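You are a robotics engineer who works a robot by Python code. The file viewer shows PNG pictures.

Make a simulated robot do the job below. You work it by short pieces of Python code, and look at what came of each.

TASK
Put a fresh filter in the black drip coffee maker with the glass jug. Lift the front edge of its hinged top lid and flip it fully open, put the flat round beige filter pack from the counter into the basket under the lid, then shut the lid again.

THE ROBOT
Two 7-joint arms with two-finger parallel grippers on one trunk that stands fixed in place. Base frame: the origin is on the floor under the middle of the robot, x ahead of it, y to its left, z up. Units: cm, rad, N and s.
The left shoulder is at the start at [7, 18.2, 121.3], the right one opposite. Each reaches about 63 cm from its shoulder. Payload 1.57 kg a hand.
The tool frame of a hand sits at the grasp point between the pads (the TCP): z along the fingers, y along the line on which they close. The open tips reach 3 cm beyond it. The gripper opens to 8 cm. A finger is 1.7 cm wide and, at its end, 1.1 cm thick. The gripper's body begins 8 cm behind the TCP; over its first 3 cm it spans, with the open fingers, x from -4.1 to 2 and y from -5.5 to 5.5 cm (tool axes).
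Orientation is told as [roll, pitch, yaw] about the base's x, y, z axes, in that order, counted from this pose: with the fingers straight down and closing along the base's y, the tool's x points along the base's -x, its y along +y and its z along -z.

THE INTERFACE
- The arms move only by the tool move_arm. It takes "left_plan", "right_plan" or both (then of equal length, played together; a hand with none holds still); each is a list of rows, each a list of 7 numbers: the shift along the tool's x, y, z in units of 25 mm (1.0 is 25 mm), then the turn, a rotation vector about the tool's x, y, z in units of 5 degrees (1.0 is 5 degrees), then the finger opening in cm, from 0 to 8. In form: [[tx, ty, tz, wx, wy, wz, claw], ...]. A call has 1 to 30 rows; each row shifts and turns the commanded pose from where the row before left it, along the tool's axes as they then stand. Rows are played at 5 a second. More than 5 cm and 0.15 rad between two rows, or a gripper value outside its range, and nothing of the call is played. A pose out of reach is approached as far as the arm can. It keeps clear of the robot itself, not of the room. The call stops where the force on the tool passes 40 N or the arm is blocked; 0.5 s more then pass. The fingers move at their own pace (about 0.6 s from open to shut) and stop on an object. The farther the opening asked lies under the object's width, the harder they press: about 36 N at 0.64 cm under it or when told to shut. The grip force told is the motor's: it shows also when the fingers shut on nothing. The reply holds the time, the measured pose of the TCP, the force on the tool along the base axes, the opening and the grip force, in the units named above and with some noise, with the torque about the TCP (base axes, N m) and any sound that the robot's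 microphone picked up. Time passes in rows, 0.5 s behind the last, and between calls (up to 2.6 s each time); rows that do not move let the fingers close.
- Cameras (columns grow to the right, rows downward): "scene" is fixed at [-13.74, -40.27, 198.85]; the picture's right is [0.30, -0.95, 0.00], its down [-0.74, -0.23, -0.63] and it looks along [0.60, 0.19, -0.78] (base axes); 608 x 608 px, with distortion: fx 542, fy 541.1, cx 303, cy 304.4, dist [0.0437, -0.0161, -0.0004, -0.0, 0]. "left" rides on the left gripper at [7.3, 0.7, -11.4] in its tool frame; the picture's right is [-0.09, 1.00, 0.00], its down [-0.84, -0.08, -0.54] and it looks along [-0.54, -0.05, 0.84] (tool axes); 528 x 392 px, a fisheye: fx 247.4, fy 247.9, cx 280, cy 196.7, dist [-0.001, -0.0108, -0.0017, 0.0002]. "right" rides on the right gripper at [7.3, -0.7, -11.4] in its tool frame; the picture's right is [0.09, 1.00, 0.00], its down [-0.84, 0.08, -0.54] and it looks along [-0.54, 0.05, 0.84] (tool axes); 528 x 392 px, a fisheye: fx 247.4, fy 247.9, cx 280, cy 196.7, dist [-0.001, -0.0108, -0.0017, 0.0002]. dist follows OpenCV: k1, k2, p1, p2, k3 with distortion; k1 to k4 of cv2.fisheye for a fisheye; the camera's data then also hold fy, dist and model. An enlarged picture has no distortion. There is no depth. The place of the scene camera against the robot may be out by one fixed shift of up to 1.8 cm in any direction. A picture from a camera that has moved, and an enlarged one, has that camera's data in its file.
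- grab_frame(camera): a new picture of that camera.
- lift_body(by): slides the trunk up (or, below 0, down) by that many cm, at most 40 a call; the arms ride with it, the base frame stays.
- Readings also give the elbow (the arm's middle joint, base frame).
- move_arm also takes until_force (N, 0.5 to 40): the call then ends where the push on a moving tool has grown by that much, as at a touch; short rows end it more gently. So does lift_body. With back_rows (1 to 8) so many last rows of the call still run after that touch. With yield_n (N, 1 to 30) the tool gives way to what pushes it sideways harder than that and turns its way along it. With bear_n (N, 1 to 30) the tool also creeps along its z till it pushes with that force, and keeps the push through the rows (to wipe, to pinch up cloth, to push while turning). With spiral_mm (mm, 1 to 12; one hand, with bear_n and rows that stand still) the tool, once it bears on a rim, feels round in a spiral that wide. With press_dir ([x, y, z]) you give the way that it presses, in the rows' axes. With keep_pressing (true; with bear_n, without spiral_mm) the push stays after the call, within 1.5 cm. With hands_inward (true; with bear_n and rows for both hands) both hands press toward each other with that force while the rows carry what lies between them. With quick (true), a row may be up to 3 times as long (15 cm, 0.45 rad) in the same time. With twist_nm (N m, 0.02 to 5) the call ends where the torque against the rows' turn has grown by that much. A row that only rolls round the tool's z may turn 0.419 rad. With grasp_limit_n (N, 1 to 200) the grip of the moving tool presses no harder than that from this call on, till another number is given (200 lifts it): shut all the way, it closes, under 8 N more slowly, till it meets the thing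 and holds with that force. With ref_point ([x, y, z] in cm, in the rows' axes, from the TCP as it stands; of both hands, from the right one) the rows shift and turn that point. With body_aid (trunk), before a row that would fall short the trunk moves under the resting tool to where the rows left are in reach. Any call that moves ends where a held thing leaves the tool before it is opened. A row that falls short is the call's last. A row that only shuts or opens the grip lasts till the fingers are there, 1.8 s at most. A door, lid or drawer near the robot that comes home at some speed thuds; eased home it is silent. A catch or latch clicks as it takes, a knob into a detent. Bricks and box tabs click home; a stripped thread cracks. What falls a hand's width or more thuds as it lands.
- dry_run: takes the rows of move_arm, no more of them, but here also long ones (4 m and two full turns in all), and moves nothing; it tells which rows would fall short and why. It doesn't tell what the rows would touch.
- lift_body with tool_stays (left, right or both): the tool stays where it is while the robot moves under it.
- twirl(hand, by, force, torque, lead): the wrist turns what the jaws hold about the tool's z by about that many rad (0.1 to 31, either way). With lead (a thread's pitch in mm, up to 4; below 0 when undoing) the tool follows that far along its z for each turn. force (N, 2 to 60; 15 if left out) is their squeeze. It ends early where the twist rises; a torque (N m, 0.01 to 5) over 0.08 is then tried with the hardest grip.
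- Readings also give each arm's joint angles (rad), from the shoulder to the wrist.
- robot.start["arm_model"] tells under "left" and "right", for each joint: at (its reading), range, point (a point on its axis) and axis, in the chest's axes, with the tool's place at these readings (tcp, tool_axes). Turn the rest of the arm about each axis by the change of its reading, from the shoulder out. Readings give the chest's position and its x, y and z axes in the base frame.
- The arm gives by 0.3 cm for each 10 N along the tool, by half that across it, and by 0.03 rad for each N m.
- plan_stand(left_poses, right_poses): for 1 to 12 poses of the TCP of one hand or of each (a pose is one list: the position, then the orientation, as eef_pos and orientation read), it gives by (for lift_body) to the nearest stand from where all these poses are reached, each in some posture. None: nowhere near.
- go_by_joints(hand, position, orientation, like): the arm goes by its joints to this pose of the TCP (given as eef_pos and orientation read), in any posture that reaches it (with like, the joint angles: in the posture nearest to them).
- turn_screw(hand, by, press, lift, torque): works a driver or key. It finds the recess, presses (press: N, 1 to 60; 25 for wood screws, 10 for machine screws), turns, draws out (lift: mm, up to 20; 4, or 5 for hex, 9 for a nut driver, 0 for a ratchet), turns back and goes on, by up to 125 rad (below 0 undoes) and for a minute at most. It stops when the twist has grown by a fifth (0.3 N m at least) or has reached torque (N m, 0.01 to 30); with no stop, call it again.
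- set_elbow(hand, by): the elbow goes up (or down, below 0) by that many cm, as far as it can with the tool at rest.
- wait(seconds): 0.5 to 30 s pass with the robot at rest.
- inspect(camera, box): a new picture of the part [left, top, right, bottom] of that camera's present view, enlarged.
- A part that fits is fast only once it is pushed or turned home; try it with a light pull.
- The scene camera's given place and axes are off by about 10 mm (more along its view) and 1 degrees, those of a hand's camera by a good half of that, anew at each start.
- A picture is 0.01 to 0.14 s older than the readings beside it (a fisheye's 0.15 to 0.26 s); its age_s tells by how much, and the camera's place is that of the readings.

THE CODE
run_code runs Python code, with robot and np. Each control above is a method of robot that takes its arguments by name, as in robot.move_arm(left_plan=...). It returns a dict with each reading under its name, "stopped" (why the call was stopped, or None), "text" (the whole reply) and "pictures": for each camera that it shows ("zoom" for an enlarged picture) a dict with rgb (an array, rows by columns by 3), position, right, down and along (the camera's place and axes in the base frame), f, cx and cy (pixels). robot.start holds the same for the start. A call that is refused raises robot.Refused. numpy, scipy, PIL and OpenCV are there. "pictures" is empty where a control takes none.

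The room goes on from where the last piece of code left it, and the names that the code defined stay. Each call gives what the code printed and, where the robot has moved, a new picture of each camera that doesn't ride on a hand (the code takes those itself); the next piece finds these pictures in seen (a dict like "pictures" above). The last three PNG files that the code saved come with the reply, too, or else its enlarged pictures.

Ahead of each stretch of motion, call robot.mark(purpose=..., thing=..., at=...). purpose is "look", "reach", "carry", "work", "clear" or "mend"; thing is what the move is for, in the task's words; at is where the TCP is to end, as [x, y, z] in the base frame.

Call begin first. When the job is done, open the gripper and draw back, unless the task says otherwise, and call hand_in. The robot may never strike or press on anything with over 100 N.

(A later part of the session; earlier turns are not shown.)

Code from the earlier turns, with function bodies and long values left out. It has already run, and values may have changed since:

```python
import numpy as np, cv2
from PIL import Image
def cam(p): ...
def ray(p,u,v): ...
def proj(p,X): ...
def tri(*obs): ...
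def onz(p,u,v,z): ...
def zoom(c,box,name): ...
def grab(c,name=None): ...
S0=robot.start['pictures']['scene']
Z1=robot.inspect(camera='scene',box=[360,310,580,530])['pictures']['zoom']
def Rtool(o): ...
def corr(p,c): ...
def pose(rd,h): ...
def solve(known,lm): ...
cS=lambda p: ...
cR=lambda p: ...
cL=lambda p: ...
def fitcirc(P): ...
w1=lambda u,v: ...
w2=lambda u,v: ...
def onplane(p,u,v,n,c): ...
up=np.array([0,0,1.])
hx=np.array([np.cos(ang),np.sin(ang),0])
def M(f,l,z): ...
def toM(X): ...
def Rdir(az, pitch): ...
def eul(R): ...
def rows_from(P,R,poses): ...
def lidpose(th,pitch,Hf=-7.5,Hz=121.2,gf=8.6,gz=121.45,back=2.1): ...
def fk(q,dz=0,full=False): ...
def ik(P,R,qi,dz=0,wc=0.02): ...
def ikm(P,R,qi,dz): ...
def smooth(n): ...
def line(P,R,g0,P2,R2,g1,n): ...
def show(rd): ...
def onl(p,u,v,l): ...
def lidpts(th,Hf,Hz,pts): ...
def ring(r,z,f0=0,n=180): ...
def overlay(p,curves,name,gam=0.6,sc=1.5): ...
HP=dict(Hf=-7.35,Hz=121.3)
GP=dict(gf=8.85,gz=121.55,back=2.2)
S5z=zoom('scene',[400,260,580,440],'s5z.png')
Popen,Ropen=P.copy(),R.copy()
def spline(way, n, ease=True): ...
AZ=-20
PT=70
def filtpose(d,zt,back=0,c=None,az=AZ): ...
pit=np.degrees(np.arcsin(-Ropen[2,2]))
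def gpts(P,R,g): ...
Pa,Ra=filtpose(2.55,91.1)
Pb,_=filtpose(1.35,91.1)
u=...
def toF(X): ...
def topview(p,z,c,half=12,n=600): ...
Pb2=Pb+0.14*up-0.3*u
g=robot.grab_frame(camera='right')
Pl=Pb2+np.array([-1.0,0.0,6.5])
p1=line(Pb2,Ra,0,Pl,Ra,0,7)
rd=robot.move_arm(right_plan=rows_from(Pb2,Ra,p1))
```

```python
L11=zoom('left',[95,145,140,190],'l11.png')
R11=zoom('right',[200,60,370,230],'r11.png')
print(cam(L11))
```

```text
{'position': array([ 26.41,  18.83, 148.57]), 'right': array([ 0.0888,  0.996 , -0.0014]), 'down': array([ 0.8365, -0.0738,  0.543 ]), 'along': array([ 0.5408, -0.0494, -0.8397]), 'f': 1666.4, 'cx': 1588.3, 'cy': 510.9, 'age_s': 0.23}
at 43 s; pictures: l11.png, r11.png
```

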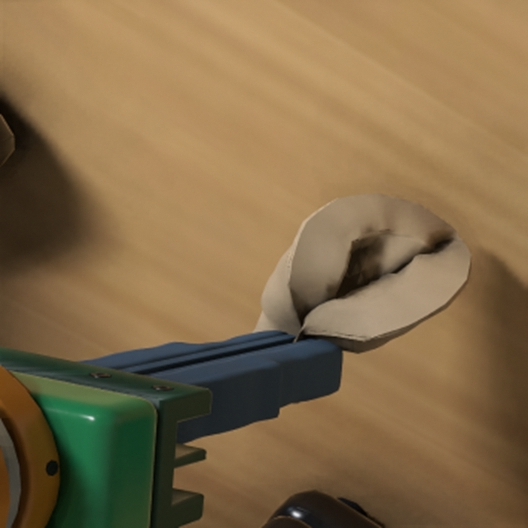

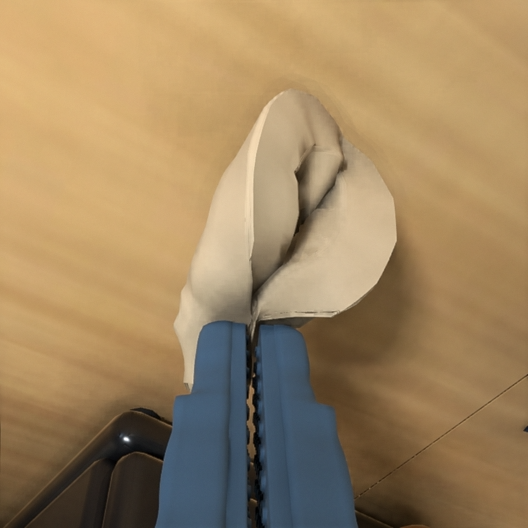

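```python
L12=zoom('left',[95,145,140,190],'l12.png')
R12=zoom('right',[200,60,370,230],'r12.png')
print(np.abs(R12['rgb'].astype(float)-R11['rgb']).mean())
P10,R10t=pose(rd,'right')
tt=lambda X:(R10t.T@(X-P10)).round(2)
for a,b in [((290,90),(471,258)),((335,316),(356,351)),((252,262),(290,275)),((396,240),(432,318))]:
    X,e=tri((cR(R12),*a),(cL(L12),*b));print(X,e,'tool',tt(X))
print('tip',P10+3*R10t[:,2], proj(cL(L12),[P10+R10t@[.8,0,3],P10+R10t@[.8,1.1,3]]))
```

```text
8.704692521809
[ 48.02 -25.34  90.12] [1.02, 1.02] tool [4.36 0.97 9.77]
[ 48.64 -24.64  98.32] [0.26, 0.26] tool [1.22 1.85 2.19]
[ 46.19 -25.85  98.33] [0.17, 0.17] tool [ 3.   -0.12  1.52]
[ 48.38 -23.02  96.49] [0.33, 0.33] tool [2.6  3.28 3.64]
tip [ 49.36010537 -26.86225355  97.9718875 ] [[315.41935468 340.47467394]
 [350.25090875 347.88947609]]
at 43 s; pictures: l12.png, r12.png
```

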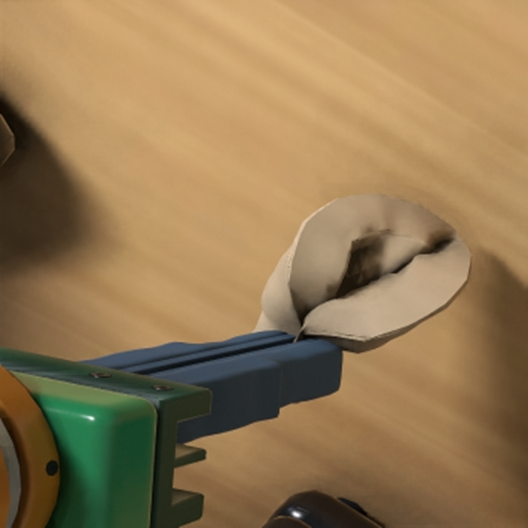

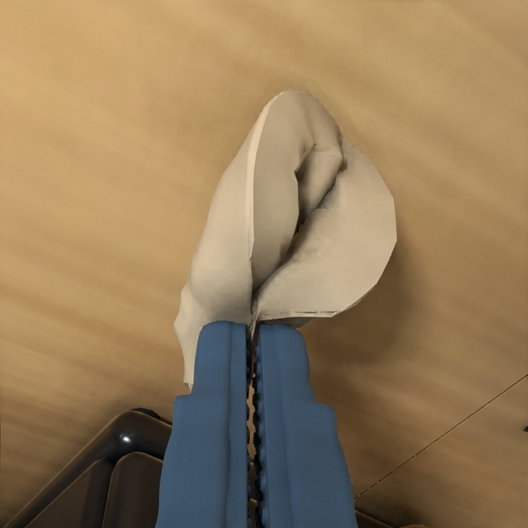

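```python
BC=M(0.1,0,0);AB=-40
ub=np.array([np.cos(np.radians(AB)),np.sin(np.radians(AB)),0]);vb=np.array([-ub[1],ub[0],0])
def tippose(a,l,z,pitch,az=AB):
    R=Rdir(az,pitch);return BC+a*ub+l*vb+z*up-3*R[:,2]
Ph=tippose(0.8,-0.4,128.5,62)
way=[(Pl,AZ,PT,0),(np.array([45.5,-27.5,115]),-23,67,0),(np.array([42.3,-31.5,129.5]),-29,62,0),(np.array([39.3,-39,133.6]),-35,60,0),(tippose(-0.5,-0.4,130.6,61),AB,61,0),(Ph,AB,62,0)]
p1=spline(way,28)
rw=rows_from(Pl,Ra,p1)
d=robot.dry_run(right_plan=rw)['text'];print(d)
pk=np.array([[4.4,1,9.5],[2,1,9],[6,1,7],[2.6,3.5,3.6],[4,3.5,6],[0,-2,4],[3,-2,7],[5,0,3]])
mn=99
for P_,R_,g in p1:
    Gm=np.array([toM(x) for x in np.vstack([gpts(P_,R_,0.2),P_+pk@R_.T])])
    dr=np.abs(np.hypot(Gm[:,0],Gm[:,1])-7.2);dz=np.maximum(Gm[:,2]-120.8,0);mn=min(mn,np.hypot(dr,dz).min())
print('least clearance',mn)
if d.startswith('every') and mn>1.5:
    rd=robot.move_arm(right_plan=rw);show(rd)
    R13=grab('right','r13.png');R13z=zoom('right',[190,30,390,230],'r13z.png');S13=zoom('scene',[385,310,515,440],'s13.png')
```

```text
every row is in reach
least clearance 2.6178867603120275
stopped None t 49.2
  eef_pos [36.69, -47.37, 131.02]
  orientation [-0.004, -0.491, -0.699]
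  contact_force [-0.3, 0.3, -0.3]
  torque [-0.02, 0.03, -0.03]
  opening 0.18
  finger_force 10.0
  joint angles [2.601, 1.169, -1.981, 1.15, -1.747, 1.81, -2.634]
  elbow [13.39, -37.3, 137.32]
  chest [0.32, -0.09, 128.67]
  > right joints allow a turn about the tool's z of: [5.585, -0.349]
at 50 s; pictures: scene, r13.png, r13z.png, s13.png
```

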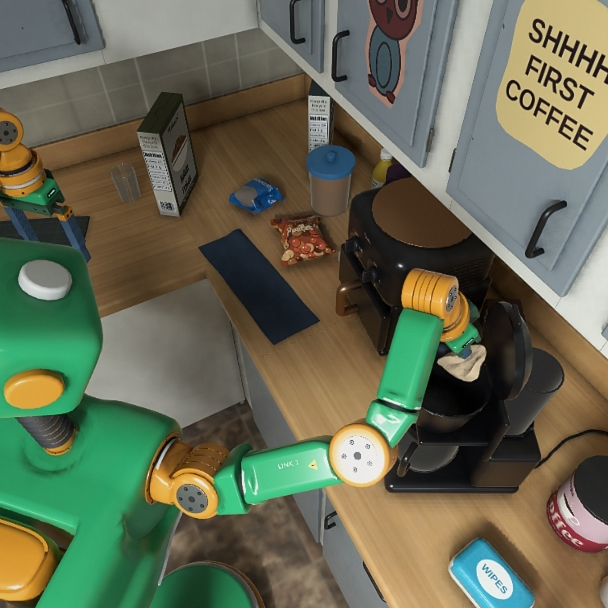

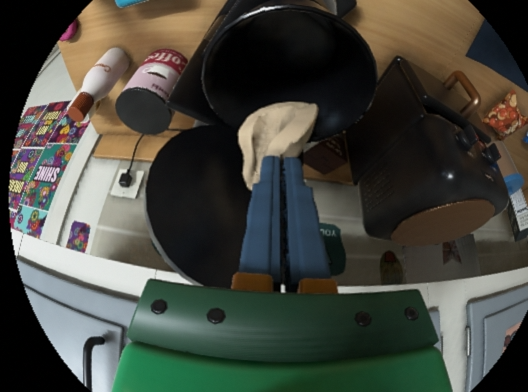

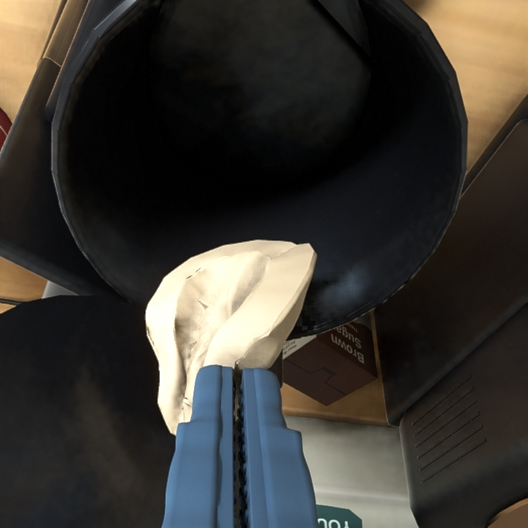

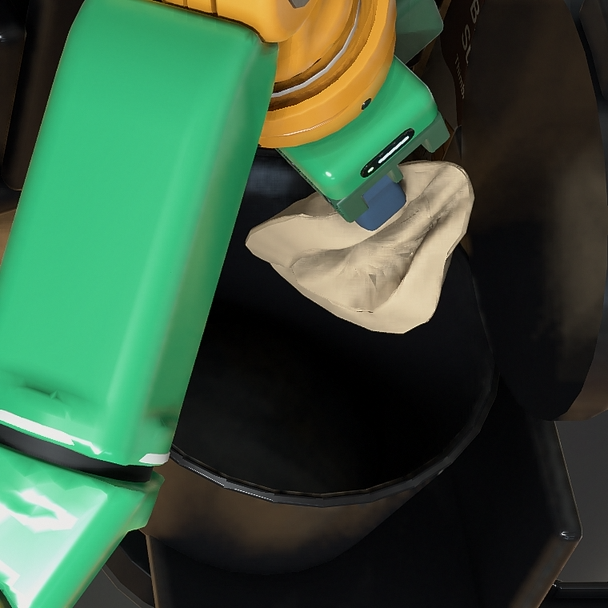

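```python
P13,R13t=pose(rd,'right')
def toB(X): X=np.array(X)-BC;return np.array([X@ub,X@vb,X[2]]).round(2)
print('tip',toB(P13+3*R13t[:,2]))
for a,b in [((314,249),(246,243)),((147,318),(432,320)),((160,280),(400,333)),((172,432),(468,175)),((250,240),(300,292))]:
    X,e=tri((cR(R13z),*a),(cS(S13),*b));print(toB(X),e)
rim=[(52,165),(62,90),(98,25),(70,245),(120,296),(400,295),(445,245),(466,150),(455,70),(420,15)]
c,r_,e=fitcirc([onz(cR(R13z),*q,120.7) for q in rim]);print(toB([*c,120.7]),r_,e)
```

```text
tip [  1.09  -0.32 128.37]
[ -0.79   2.   123.35] [0.05, 0.05]
[  2.1   -3.97 124.19] [0.14, 0.14]
[  1.41  -3.49 123.02] [0.0, 0.0]
[  3.97  -2.31 128.49] [0.38, 0.38]
[ 5.0000e-02 -1.5000e-01  1.2218e+02] [0.1, 0.1]
[ 3.000e-02 -2.000e-02  1.207e+02] 7.56 0.19
at 50 s; pictures: none, as the robot has not moved
```

```python
Pd1=tippose(-0.9,0.2,122.5,64);Pd2=tippose(-0.9,0.2,117.6,66);Pd3=tippose(1.5,0.9,114.8,66)
robot.mark(purpose='carry',thing='flat round beige filter pack',at=[float(v) for v in Pd3])
way=[(P13,AB,62,0),(Pd1,AB,64,0),(Pd2,AB,66,0),(Pd3,AB,66,0)]
p1=spline(way,18)
rw=rows_from(P13,R13t,p1)
d=robot.dry_run(right_plan=rw)['text'];print(d)
if d.startswith('every'):
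    rd=robot.move_arm(right_plan=rw,until_force=8);show(rd)
    cmd=p1[-1]
    R14z=zoom('right',[180,40,380,240],'r14z.png');S14=zoom('scene',[385,310,515,440],'s14.png')
```

```text
every row is in reach
stopped None t 56.5
  eef_pos [37.87, -46.68, 117.7]
  orientation [0.002, -0.414, -0.693]
  contact_force [0.1, -0.4, 0.2]
  torque [0.02, -0.01, 0.04]
  opening 0.0
  finger_force 28.3
  joint angles [2.332, 1.417, -2.072, 1.464, -1.759, 1.513, -2.449]
  elbow [11.67, -39.53, 131.61]
  chest [0.35, -0.05, 128.67]
  > right joints allow a turn about the tool's z of: [5.411, -0.524]
at 57 s; pictures: scene, r14z.png, s14.png
```

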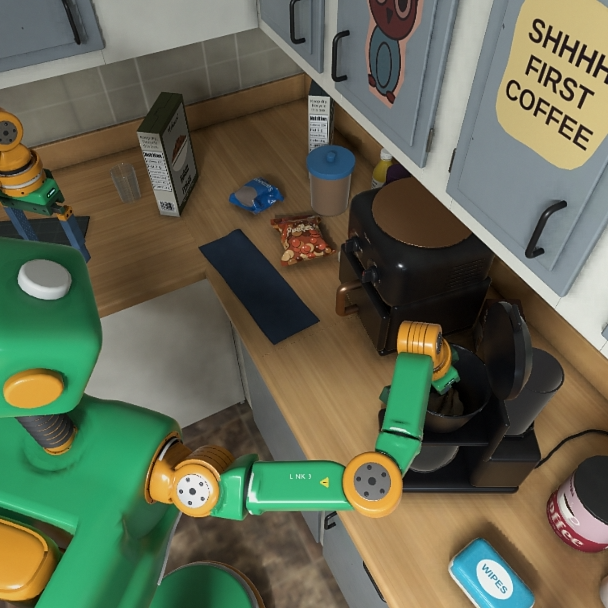

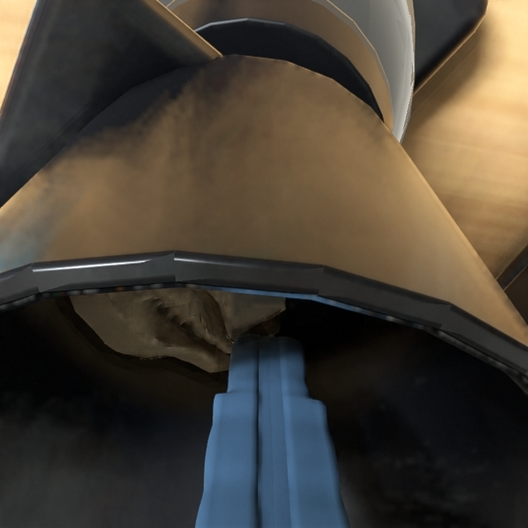

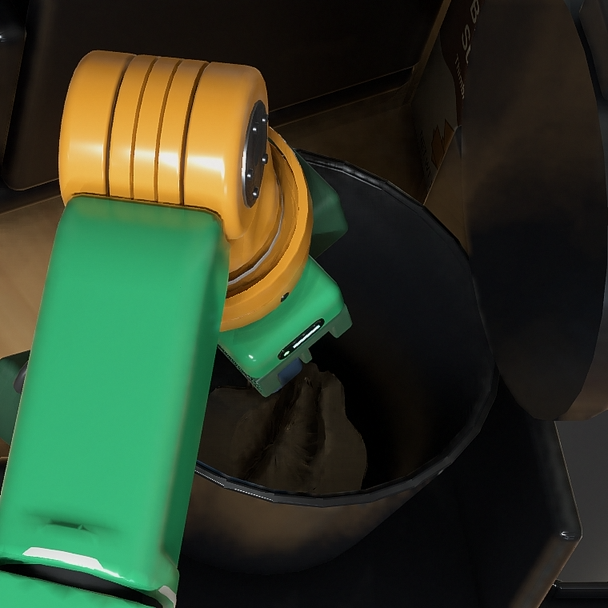

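```python
Pu=tippose(-1.0,0.6,128.5,60)
robot.mark(purpose='clear',thing='flat round beige filter pack',at=[float(v) for v in Pu])
way=[(cmd[0],AB,66,4.6),(tippose(0.6,0.8,120,65),AB,65,5.2),(Pu,AB-2,60,5.6)]
p1=[(cmd[0],cmd[1],2.5),(cmd[0],cmd[1],4.6),(cmd[0],cmd[1],4.6)]+spline(way,11)
rd=robot.move_arm(right_plan=rows_from(cmd[0],cmd[1],p1));show(rd)
cmd=p1[-1]
R15=grab('right','r15.png');R15z=zoom('right',[215,5,375,165],'r15z.png');S15=zoom('scene',[395,335,505,445],'s15.png')
```

```text
stopped None t 60.6
  eef_pos [35.46, -45.28, 131.38]
  orientation [0.002, -0.522, -0.728]
  contact_force [-0.1, 0.3, 0.0]
  torque [0.0, -0.02, -0.02]
  opening 5.56
  finger_force 0.1
  joint angles [2.651, 1.243, -1.957, 1.382, -1.768, 1.883, -2.47]
  elbow [12.2, -38.0, 136.15]
  chest [0.3, -0.07, 128.72]
  > right joints allow a turn about the tool's z of: [5.411, -0.524]
at 61 s; pictures: scene, r15.png, r15z.png, s15.png
```

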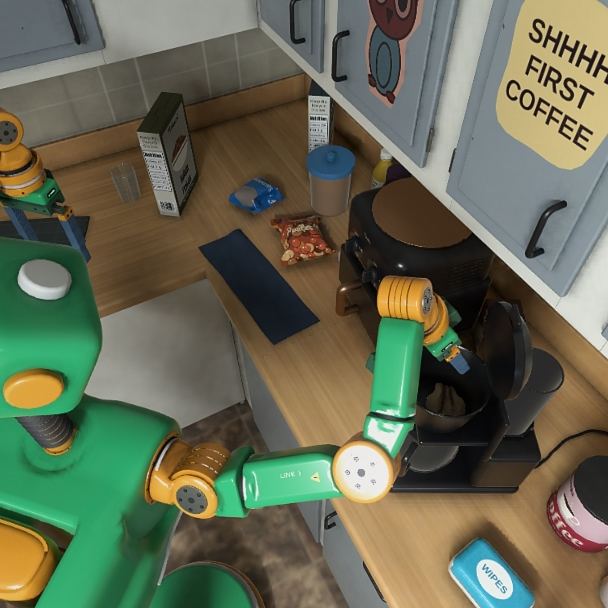

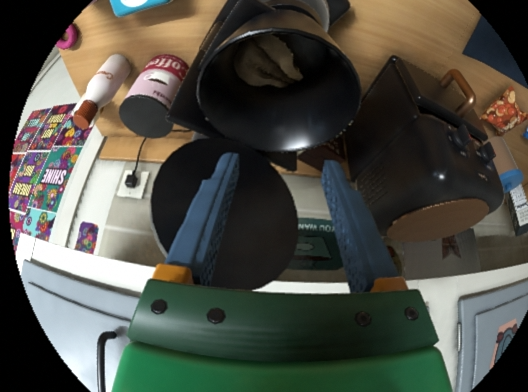

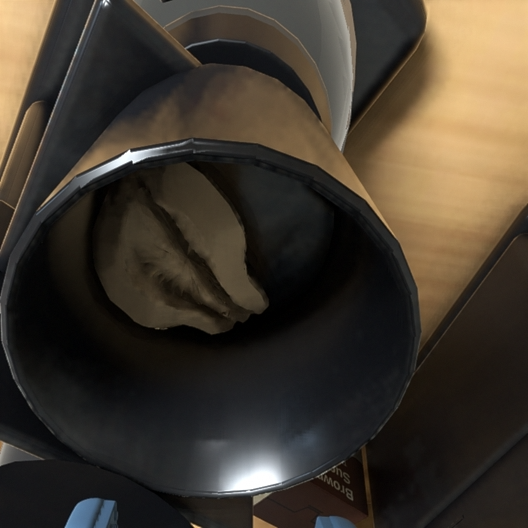

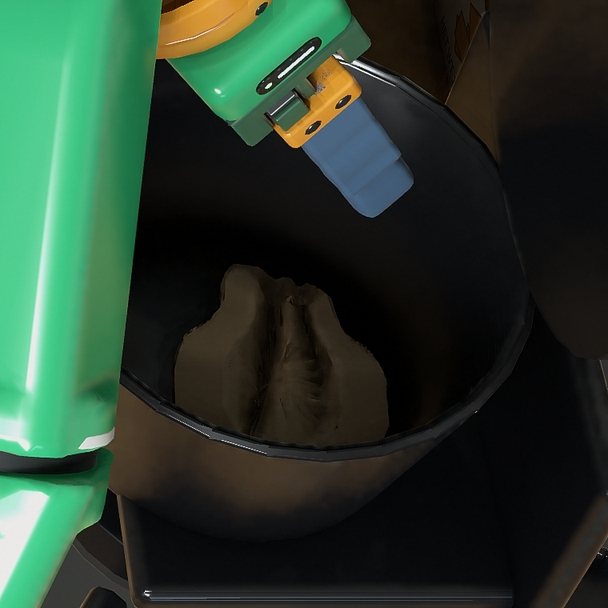

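```python
R15y=zoom('right',[225,15,315,105],'r15y.png');S15y=zoom('scene',[415,370,480,435],'s15y.png')
for p,n in ((R15y,'r15y.png'),(S15y,'s15y.png')):
    Image.fromarray((255*(p['rgb']/255.)**0.55).astype(np.uint8)).save(n)
for a,b in [((266,305),(230,266)),((246,318),(287,279)),((215,333),(327,295)),((160,330),(360,342)),((240,225),(178,352)),((110,298),(387,385))]:
    X,e=tri((cR(R15z),*a),(cS(S15),*b));print(toM(X),e)
```

```text
[2.0000e-02 2.8300e+00 1.1396e+02] [0.04, 0.04]
[ -2.38   3.55 111.73] [0.02, 0.02]
[ -3.24   2.28 112.95] [0.0, 0.0]
[ -3.31  -0.65 115.04] [0.04, 0.04]
[  2.12  -0.28 114.  ] [0.09, 0.09]
[ -3.32  -2.93 115.63] [0.54, 0.54]
at 61 s; pictures: r15y.png, s15y.png
```

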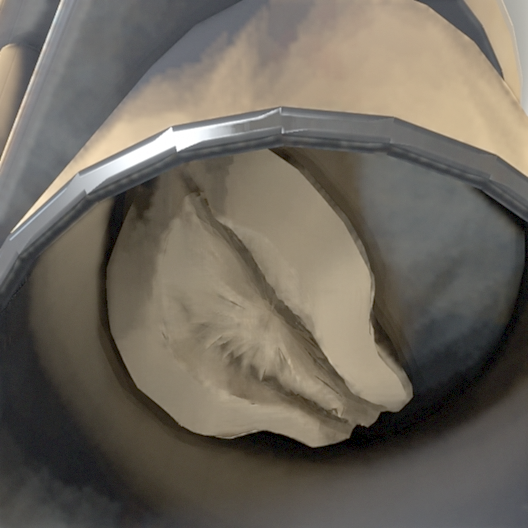

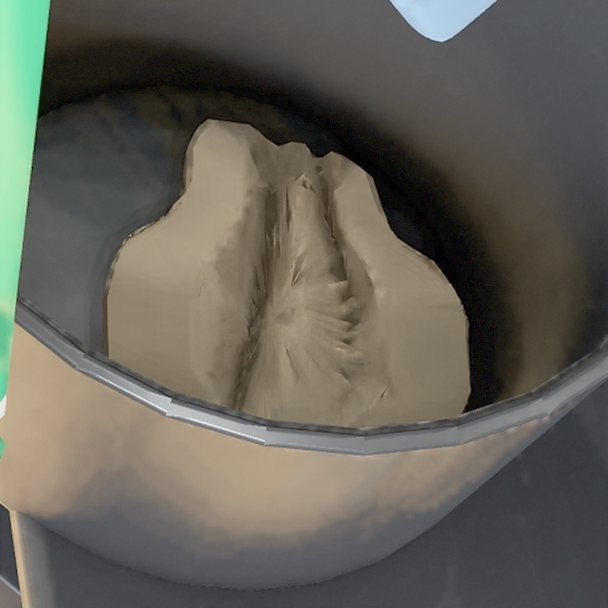

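```python
for a,b in [((252,333),(287,318)),((410,393),(207,121)),((373,280),(122,246)),((222,437),(440,270)),((335,412),(305,178))]:
    X,e=tri((cR(R15y),*a),(cS(S15y),*b));print(toM(X),e)
S16=zoom('scene',[485,290,545,350],'s16.png')
print('tab now',onl(cS(S16),*proj(S16,[np.array(S5z['position'])+10*ray(S5z,386,152)[1]])[0],1.6))
P15,R15t=pose(rd,'right')
Pc=Popen-4.5*Ropen[:,2]
way=[(P15,AB-2,60,5.6),(np.array([35.6,-45.0,137.5]),-56,47,5.4),(Pc+[-0.3,0.8,-0.6],-71,34,5.2),(Popen-2.5*Ropen[:,2],-73,pit,5.2)]
p1=spline(way,14)
rw=rows_from(P15,R15t,p1);print(robot.dry_run(right_plan=rw)['text'])
for P_,R_,g in p1: print(toM(P_),np.array([toM(x) for x in gpts(P_,R_,g)])[:,0].min())
```

```text
[ -0.93  -1.38 114.04] [0.05, 0.05]
[ -0.22   3.15 113.39] [0.03, 0.03]
[  1.89   0.21 114.03] [0.09, 0.09]
[ -3.92  -0.46 114.08] [0.0, 0.0]
[ -1.91   1.9  113.35] [0.04, 0.04]
tab now [ -6.41   1.6  138.  ]
every row is in reach
[  2.59  -0.99 131.61] -1.34
[  2.65  -0.97 132.25] -1.26
[  2.72  -0.94 133.2 ] -1.17
[  2.77  -0.91 134.34] -1.08
[  2.8   -0.87 135.56] -1.0
[  2.8   -0.82 136.76] -0.93
[  2.74  -0.75 137.87] -0.89
[  2.15  -0.54 139.02] -1.32
[  1.15  -0.27 139.98] -2.13
[ 8.0000e-02 -4.0000e-02  1.4049e+02] -3.06
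[-9.1000e-01  8.0000e-02  1.4052e+02] -3.96
[-1.9200e+00  1.0000e-01  1.4035e+02] -4.93
[-2.6600e+00  9.0000e-02  1.4016e+02] -5.65
[-2.9200e+00  9.0000e-02  1.4007e+02] -5.91
at 61 s; pictures: scene, s16.png
```

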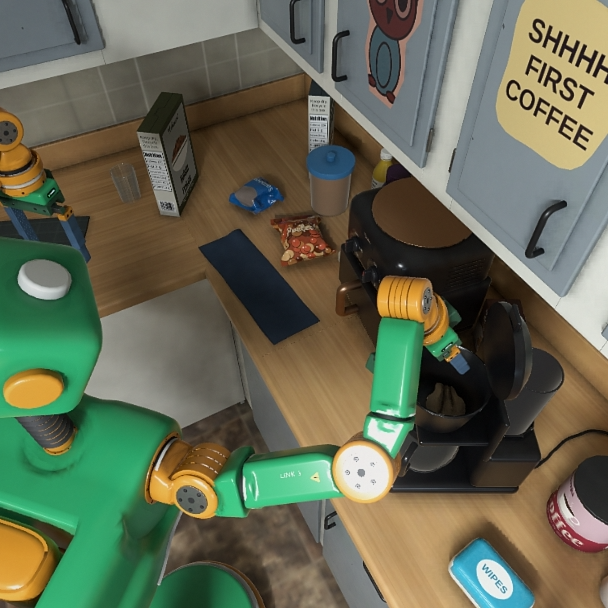

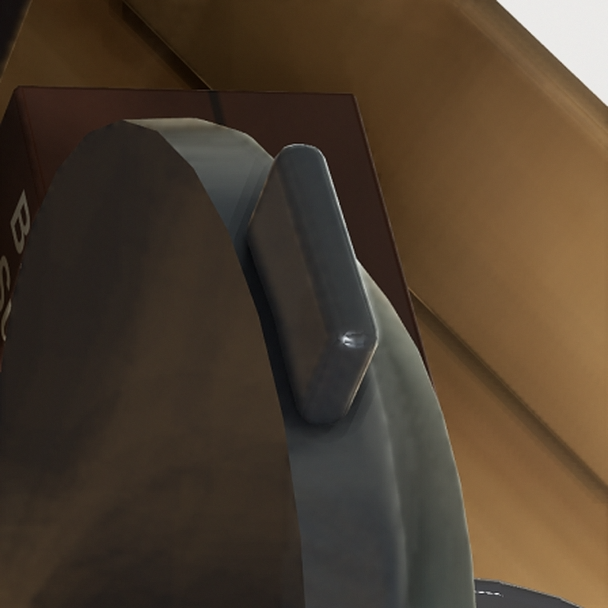

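```python
Pt,Rt=lidpose(86,33,**GP,**HP);print(toM(Pt),toM(Popen))
robot.mark(purpose='reach',thing='front edge of the hinged top lid',at=[float(v) for v in Pt])
way=[(P15,AB-2,60,5.6),(np.array([35.6,-45.0,137.5]),-56,47,5.6),(Pt-4.5*Rt[:,2]+[-0.2,0.6,-0.6],-71,34,5.6),(Pt-2.2*Rt[:,2],-73,33,5.6),(Pt,-73,33,5.0)]
p1=spline(way,18)
rw=rows_from(P15,R15t,p1);d=robot.dry_run(right_plan=rw)['text'];print(d)
if d.startswith('every'):
    rd=robot.move_arm(right_plan=rw);show(rd)
    P,R=pose(rd,'right');print(toM(P))
    R17z=zoom('right',[220,120,350,250],'r17z.png');S17=zoom('scene',[400,260,580,440],'s17.png')
```

```text
[ -4.62   0.   138.68] [-5.0300e+00  9.0000e-02  1.3872e+02]
every row is in reach
stopped None t 64.5
  eef_pos [38.74, -51.72, 138.43]
  orientation [-0.006, -0.992, -1.273]
  contact_force [0.5, 0.4, -0.5]
  torque [0.01, 0.02, 0.0]
  opening 4.95
  finger_force 0.2
  joint angles [2.555, 0.967, -2.108, 1.164, -2.199, 1.714, -2.061]
  elbow [15.43, -35.1, 139.74]
  chest [0.18, -0.1, 128.93]
  > right joints allow a turn about the tool's z of: [5.411, -0.873]
[ -4.56   0.25 138.43]
at 64 s; pictures: scene, r17z.png, s17.png
```

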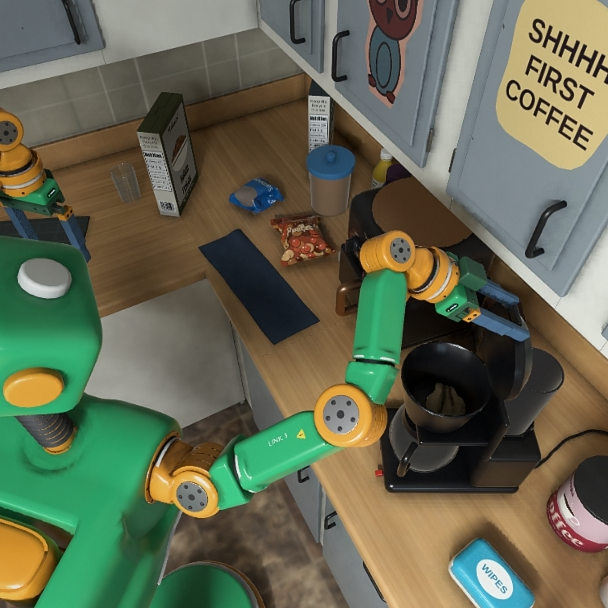

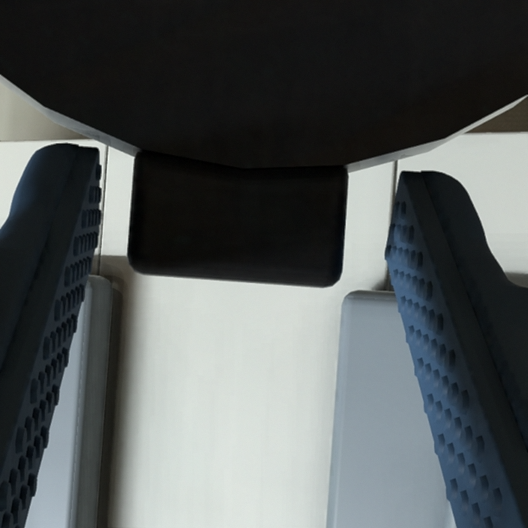

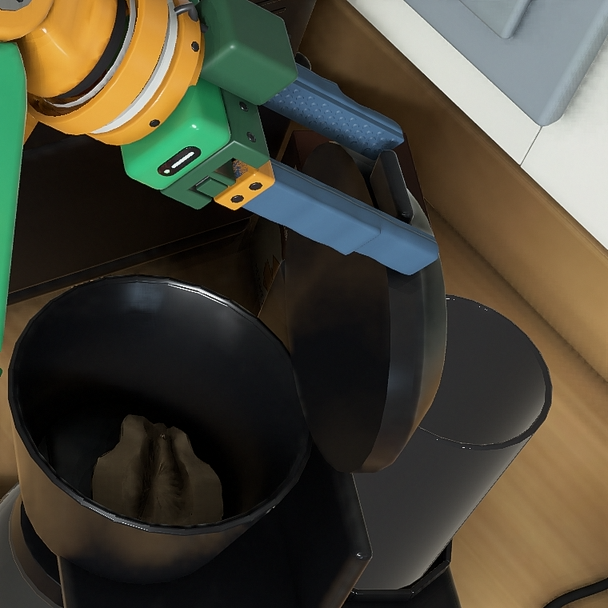

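```python
Pnow=Pt+0.2*hx-0.2*up
p1=[(Pt,Rt,5.0),(Pt,Rt,0)]
rd=robot.move_arm(right_plan=rows_from(Pnow,Rt,p1),grasp_limit_n=5);show(rd)
F=np.array(rd['right_contact_force']);print('lateral',F@hx)
if 3.2<rd['right_opening']<3.9:
    Pend,_=lidpose(0,35,**GP,**HP)
    robot.mark(purpose='work',thing='hinged top lid',at=[float(v) for v in Pend])
    dl=float(np.clip((F@hx)*0.025,-.15,.15))
    ths=86-80*smooth(26)
    p1=[]
    for th in ths:
        P_,R_=lidpose(th,35-2*th/86,**GP,**HP);p1.append((P_+dl*hx,R_,0))
    rw=rows_from(Pt,Rt,p1);d=robot.dry_run(right_plan=rw)['text'];print(d)
    if d.startswith('every'):
        rd=robot.move_arm(right_plan=rw);show(rd);cmd=p1[-1]
        P,R=pose(rd,'right');print(toM(P),toM(cmd[0]))
        R18z=zoom('right',[220,120,350,250],'r18z.png');S18=zoom('scene',[360,310,520,470],'s18.png')
```

```text
stopped None t 67.2
  eef_pos [38.46, -51.78, 138.65]
  orientation [-0.008, -0.994, -1.268]
  contact_force [2.0, 0.9, 0.5]
  torque [0.04, -0.07, 0.07]
  opening 3.6
  finger_force 4.8
  joint angles [2.571, 0.979, -2.108, 1.176, -2.204, 1.721, -2.072]
  elbow [15.34, -35.34, 140.0]
  chest [0.63, -0.07, 128.85]
  > right joints allow a turn about the tool's z of: [5.411, -0.873]
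lateral 2.175744046176534
every row is in reach
stopped None t 72.8
  eef_pos [33.84, -37.27, 124.54]
  orientation [0.004, -0.971, -1.275]
  contact_force [6.0, -0.6, 0.5]
  torque [-0.03, -0.12, 0.0]
  opening 3.63
  finger_force 3.6
  joint angles [2.576, 1.018, -2.347, 2.222, -1.908, 1.998, -1.012]
  elbow [15.26, -35.54, 138.73]
  chest [0.52, -0.22, 128.73]
  > right joints allow a turn about the tool's z of: [3.84, -1.92]
[ 10.7   -0.21 124.54] [1.054e+01 5.000e-02 1.245e+02]
at 73 s; pictures: scene, r18z.png, s18.png
```

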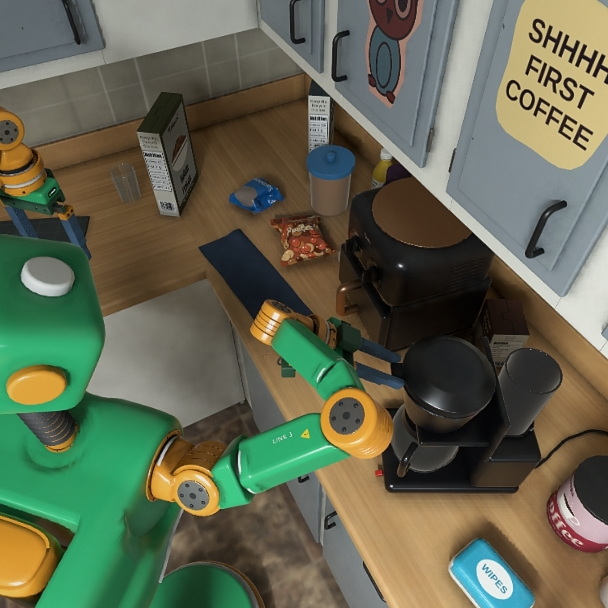

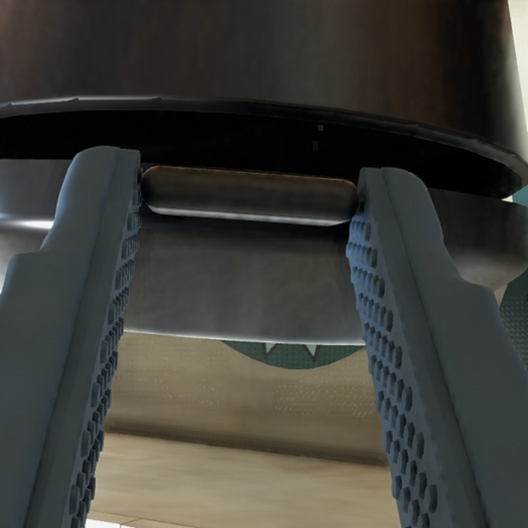

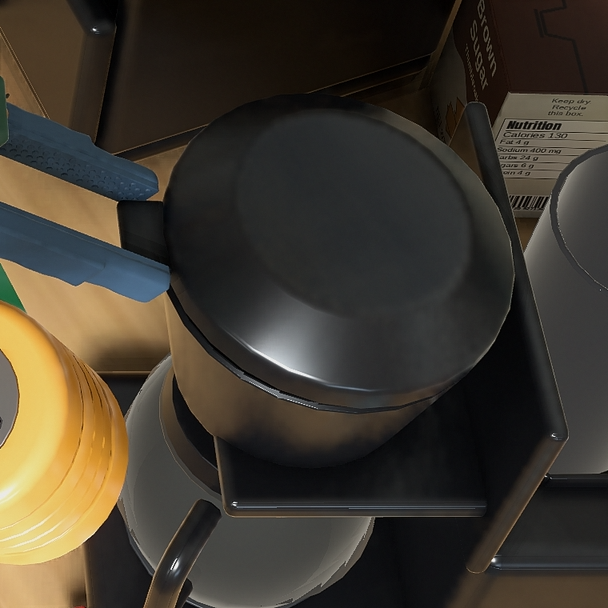

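```python
Ph_,Rh=lidpose(1.4,35,**GP,**HP);Ph_=Ph_+(dl+0.2)*hx
p1=[]
for i,s in enumerate(1-(1-np.arange(1,9)/8)**1.6):
    p1.append((cmd[0]+(Ph_-cmd[0])*s+0.2*hx*(min(1,2.5*s)-s),Rh,0))
rd=robot.move_arm(right_plan=rows_from(cmd[0],cmd[1],p1));show(rd);cmd=p1[-1]
P,R=pose(rd,'right');print(toM(P),toM(cmd[0]))
R19z=zoom('right',[220,120,350,250],'r19z.png');S19=zoom('scene',[360,310,580,530],'s19.png')
```

```text
stopped None t 74.8
  eef_pos [33.96, -37.15, 123.36]
  orientation [0.0, -0.963, -1.273]
  contact_force [0.3, -1.3, 3.1]
  torque [-0.07, -0.06, 0.04]
  opening 3.62
  finger_force 4.4
  joint angles [2.527, 1.009, -2.358, 2.217, -1.927, 1.972, -0.981]
  elbow [15.85, -36.03, 138.46]
  chest [0.28, -0.19, 128.82]
  > right joints allow a turn about the tool's z of: [3.84, -1.92]
[ 1.0780e+01 -6.0000e-02  1.2336e+02] [ 10.64   0.25 123.21]
at 75 s; pictures: scene, r19z.png, s19.png
```

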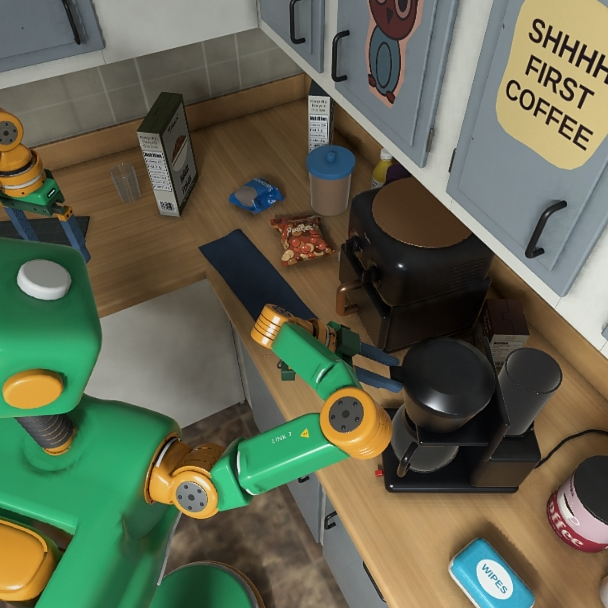

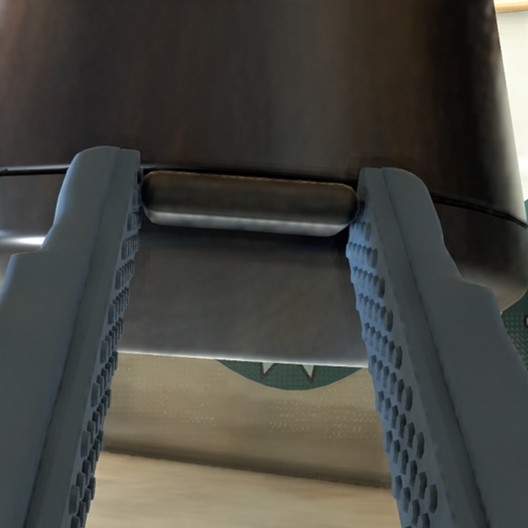

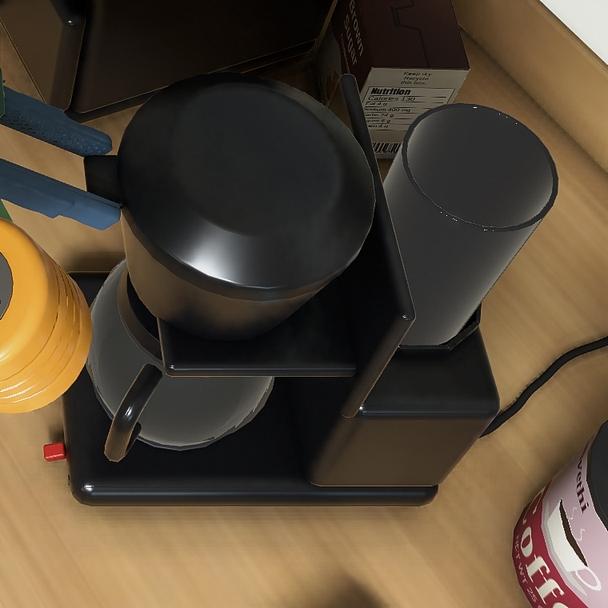

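```python
Pz=np.array([32.5,-27.0,130.0])
robot.mark(purpose='clear',thing='hinged top lid',at=[float(v) for v in Pz])
way=[(cmd[0],-73,35,5.6),(cmd[0]-4*cmd[1][:,2],-72,36,6.6),(Pz,-58,46,8)]
p1=[(cmd[0],cmd[1],5.6)]*2+spline(way,11)
p1=[(a,b,(g if g<7.4 else 8.0)) for a,b,g in p1]
rw=rows_from(cmd[0],cmd[1],p1);d=robot.dry_run(right_plan=rw)['text'];print(d)
if d.startswith('every'):
    rd=robot.move_arm(right_plan=rw);show(rd)
    Sf=zoom('scene',[360,310,580,530],'sf.png');Rf_=grab('right','rf.png')
    for nm,sl2 in (('lid',np.s_[60:300,130:380]),('base',np.s_[400:520,30:520])):
        a=cv2.cvtColor(Z1['rgb'],cv2.COLOR_RGB2GRAY).astype(np.float32)[sl2];b=cv2.cvtColor(Sf['rgb'],cv2.COLOR_RGB2GRAY).astype(np.float32)[sl2]
        print(nm,cv2.phaseCorrelate(a,b))
    Image.fromarray(np.hstack([S0['rgb'],grab('scene')['rgb']])).save('both.png')
```

```text
every row is in reach
stopped None t 78.8
  eef_pos [32.29, -27.04, 129.74]
  orientation [-0.005, -0.769, -1.01]
  contact_force [0.2, 0.2, -0.3]
  torque [0.0, 0.0, -0.01]
  opening 8.0
  finger_force 0.1
  joint angles [2.69, 0.803, -2.005, 2.152, -1.401, 1.981, -1.1]
  elbow [15.3, -32.9, 143.26]
  chest [0.21, -0.08, 128.77]
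  > right joints allow a turn about the tool's z of: [4.014, -1.571]
lid ((0.0446038189161726, 0.05538228214629726), 0.9547444216410319)
base ((0.004022518486891613, -0.07266950550247486), 0.9753636622746785)
at 79 s; pictures: scene, sf.png, rf.png, both.png
```

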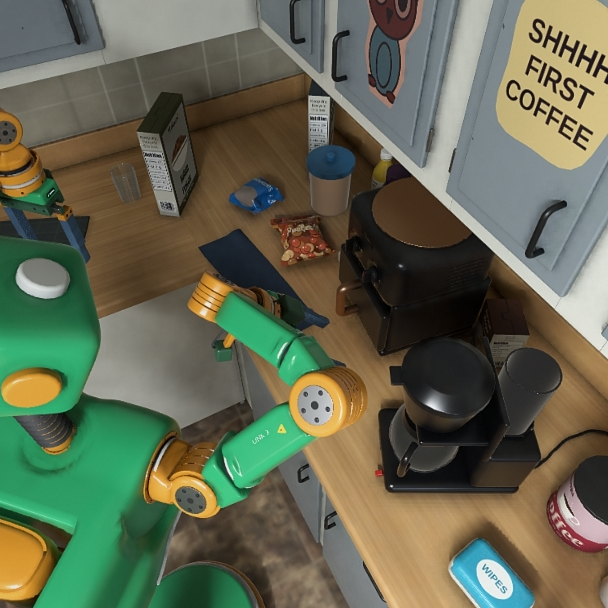

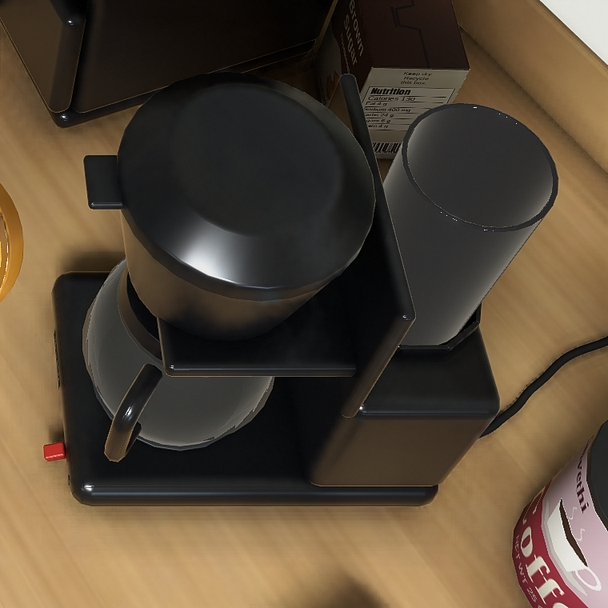

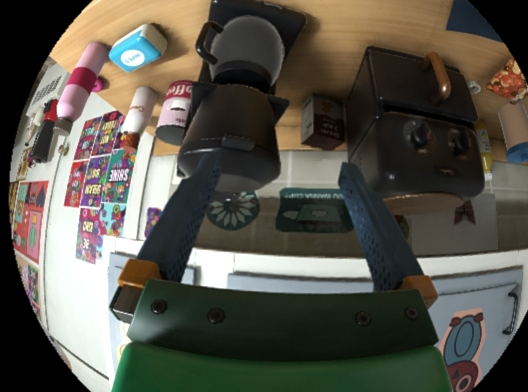

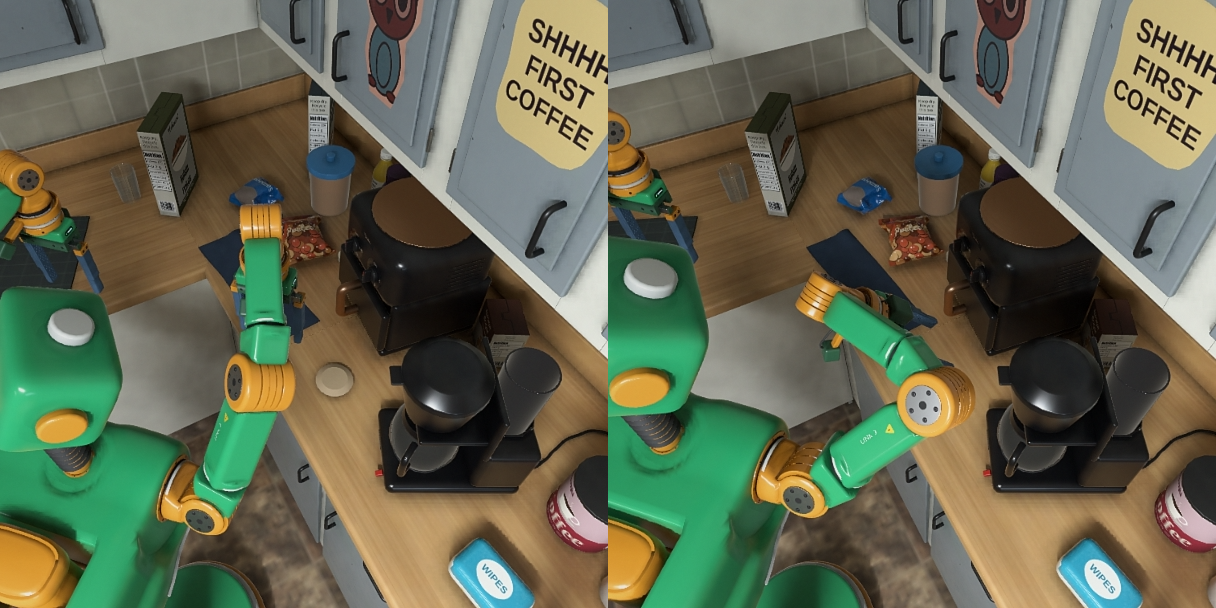

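Request:
hand_in()

```text
Handed in.
```

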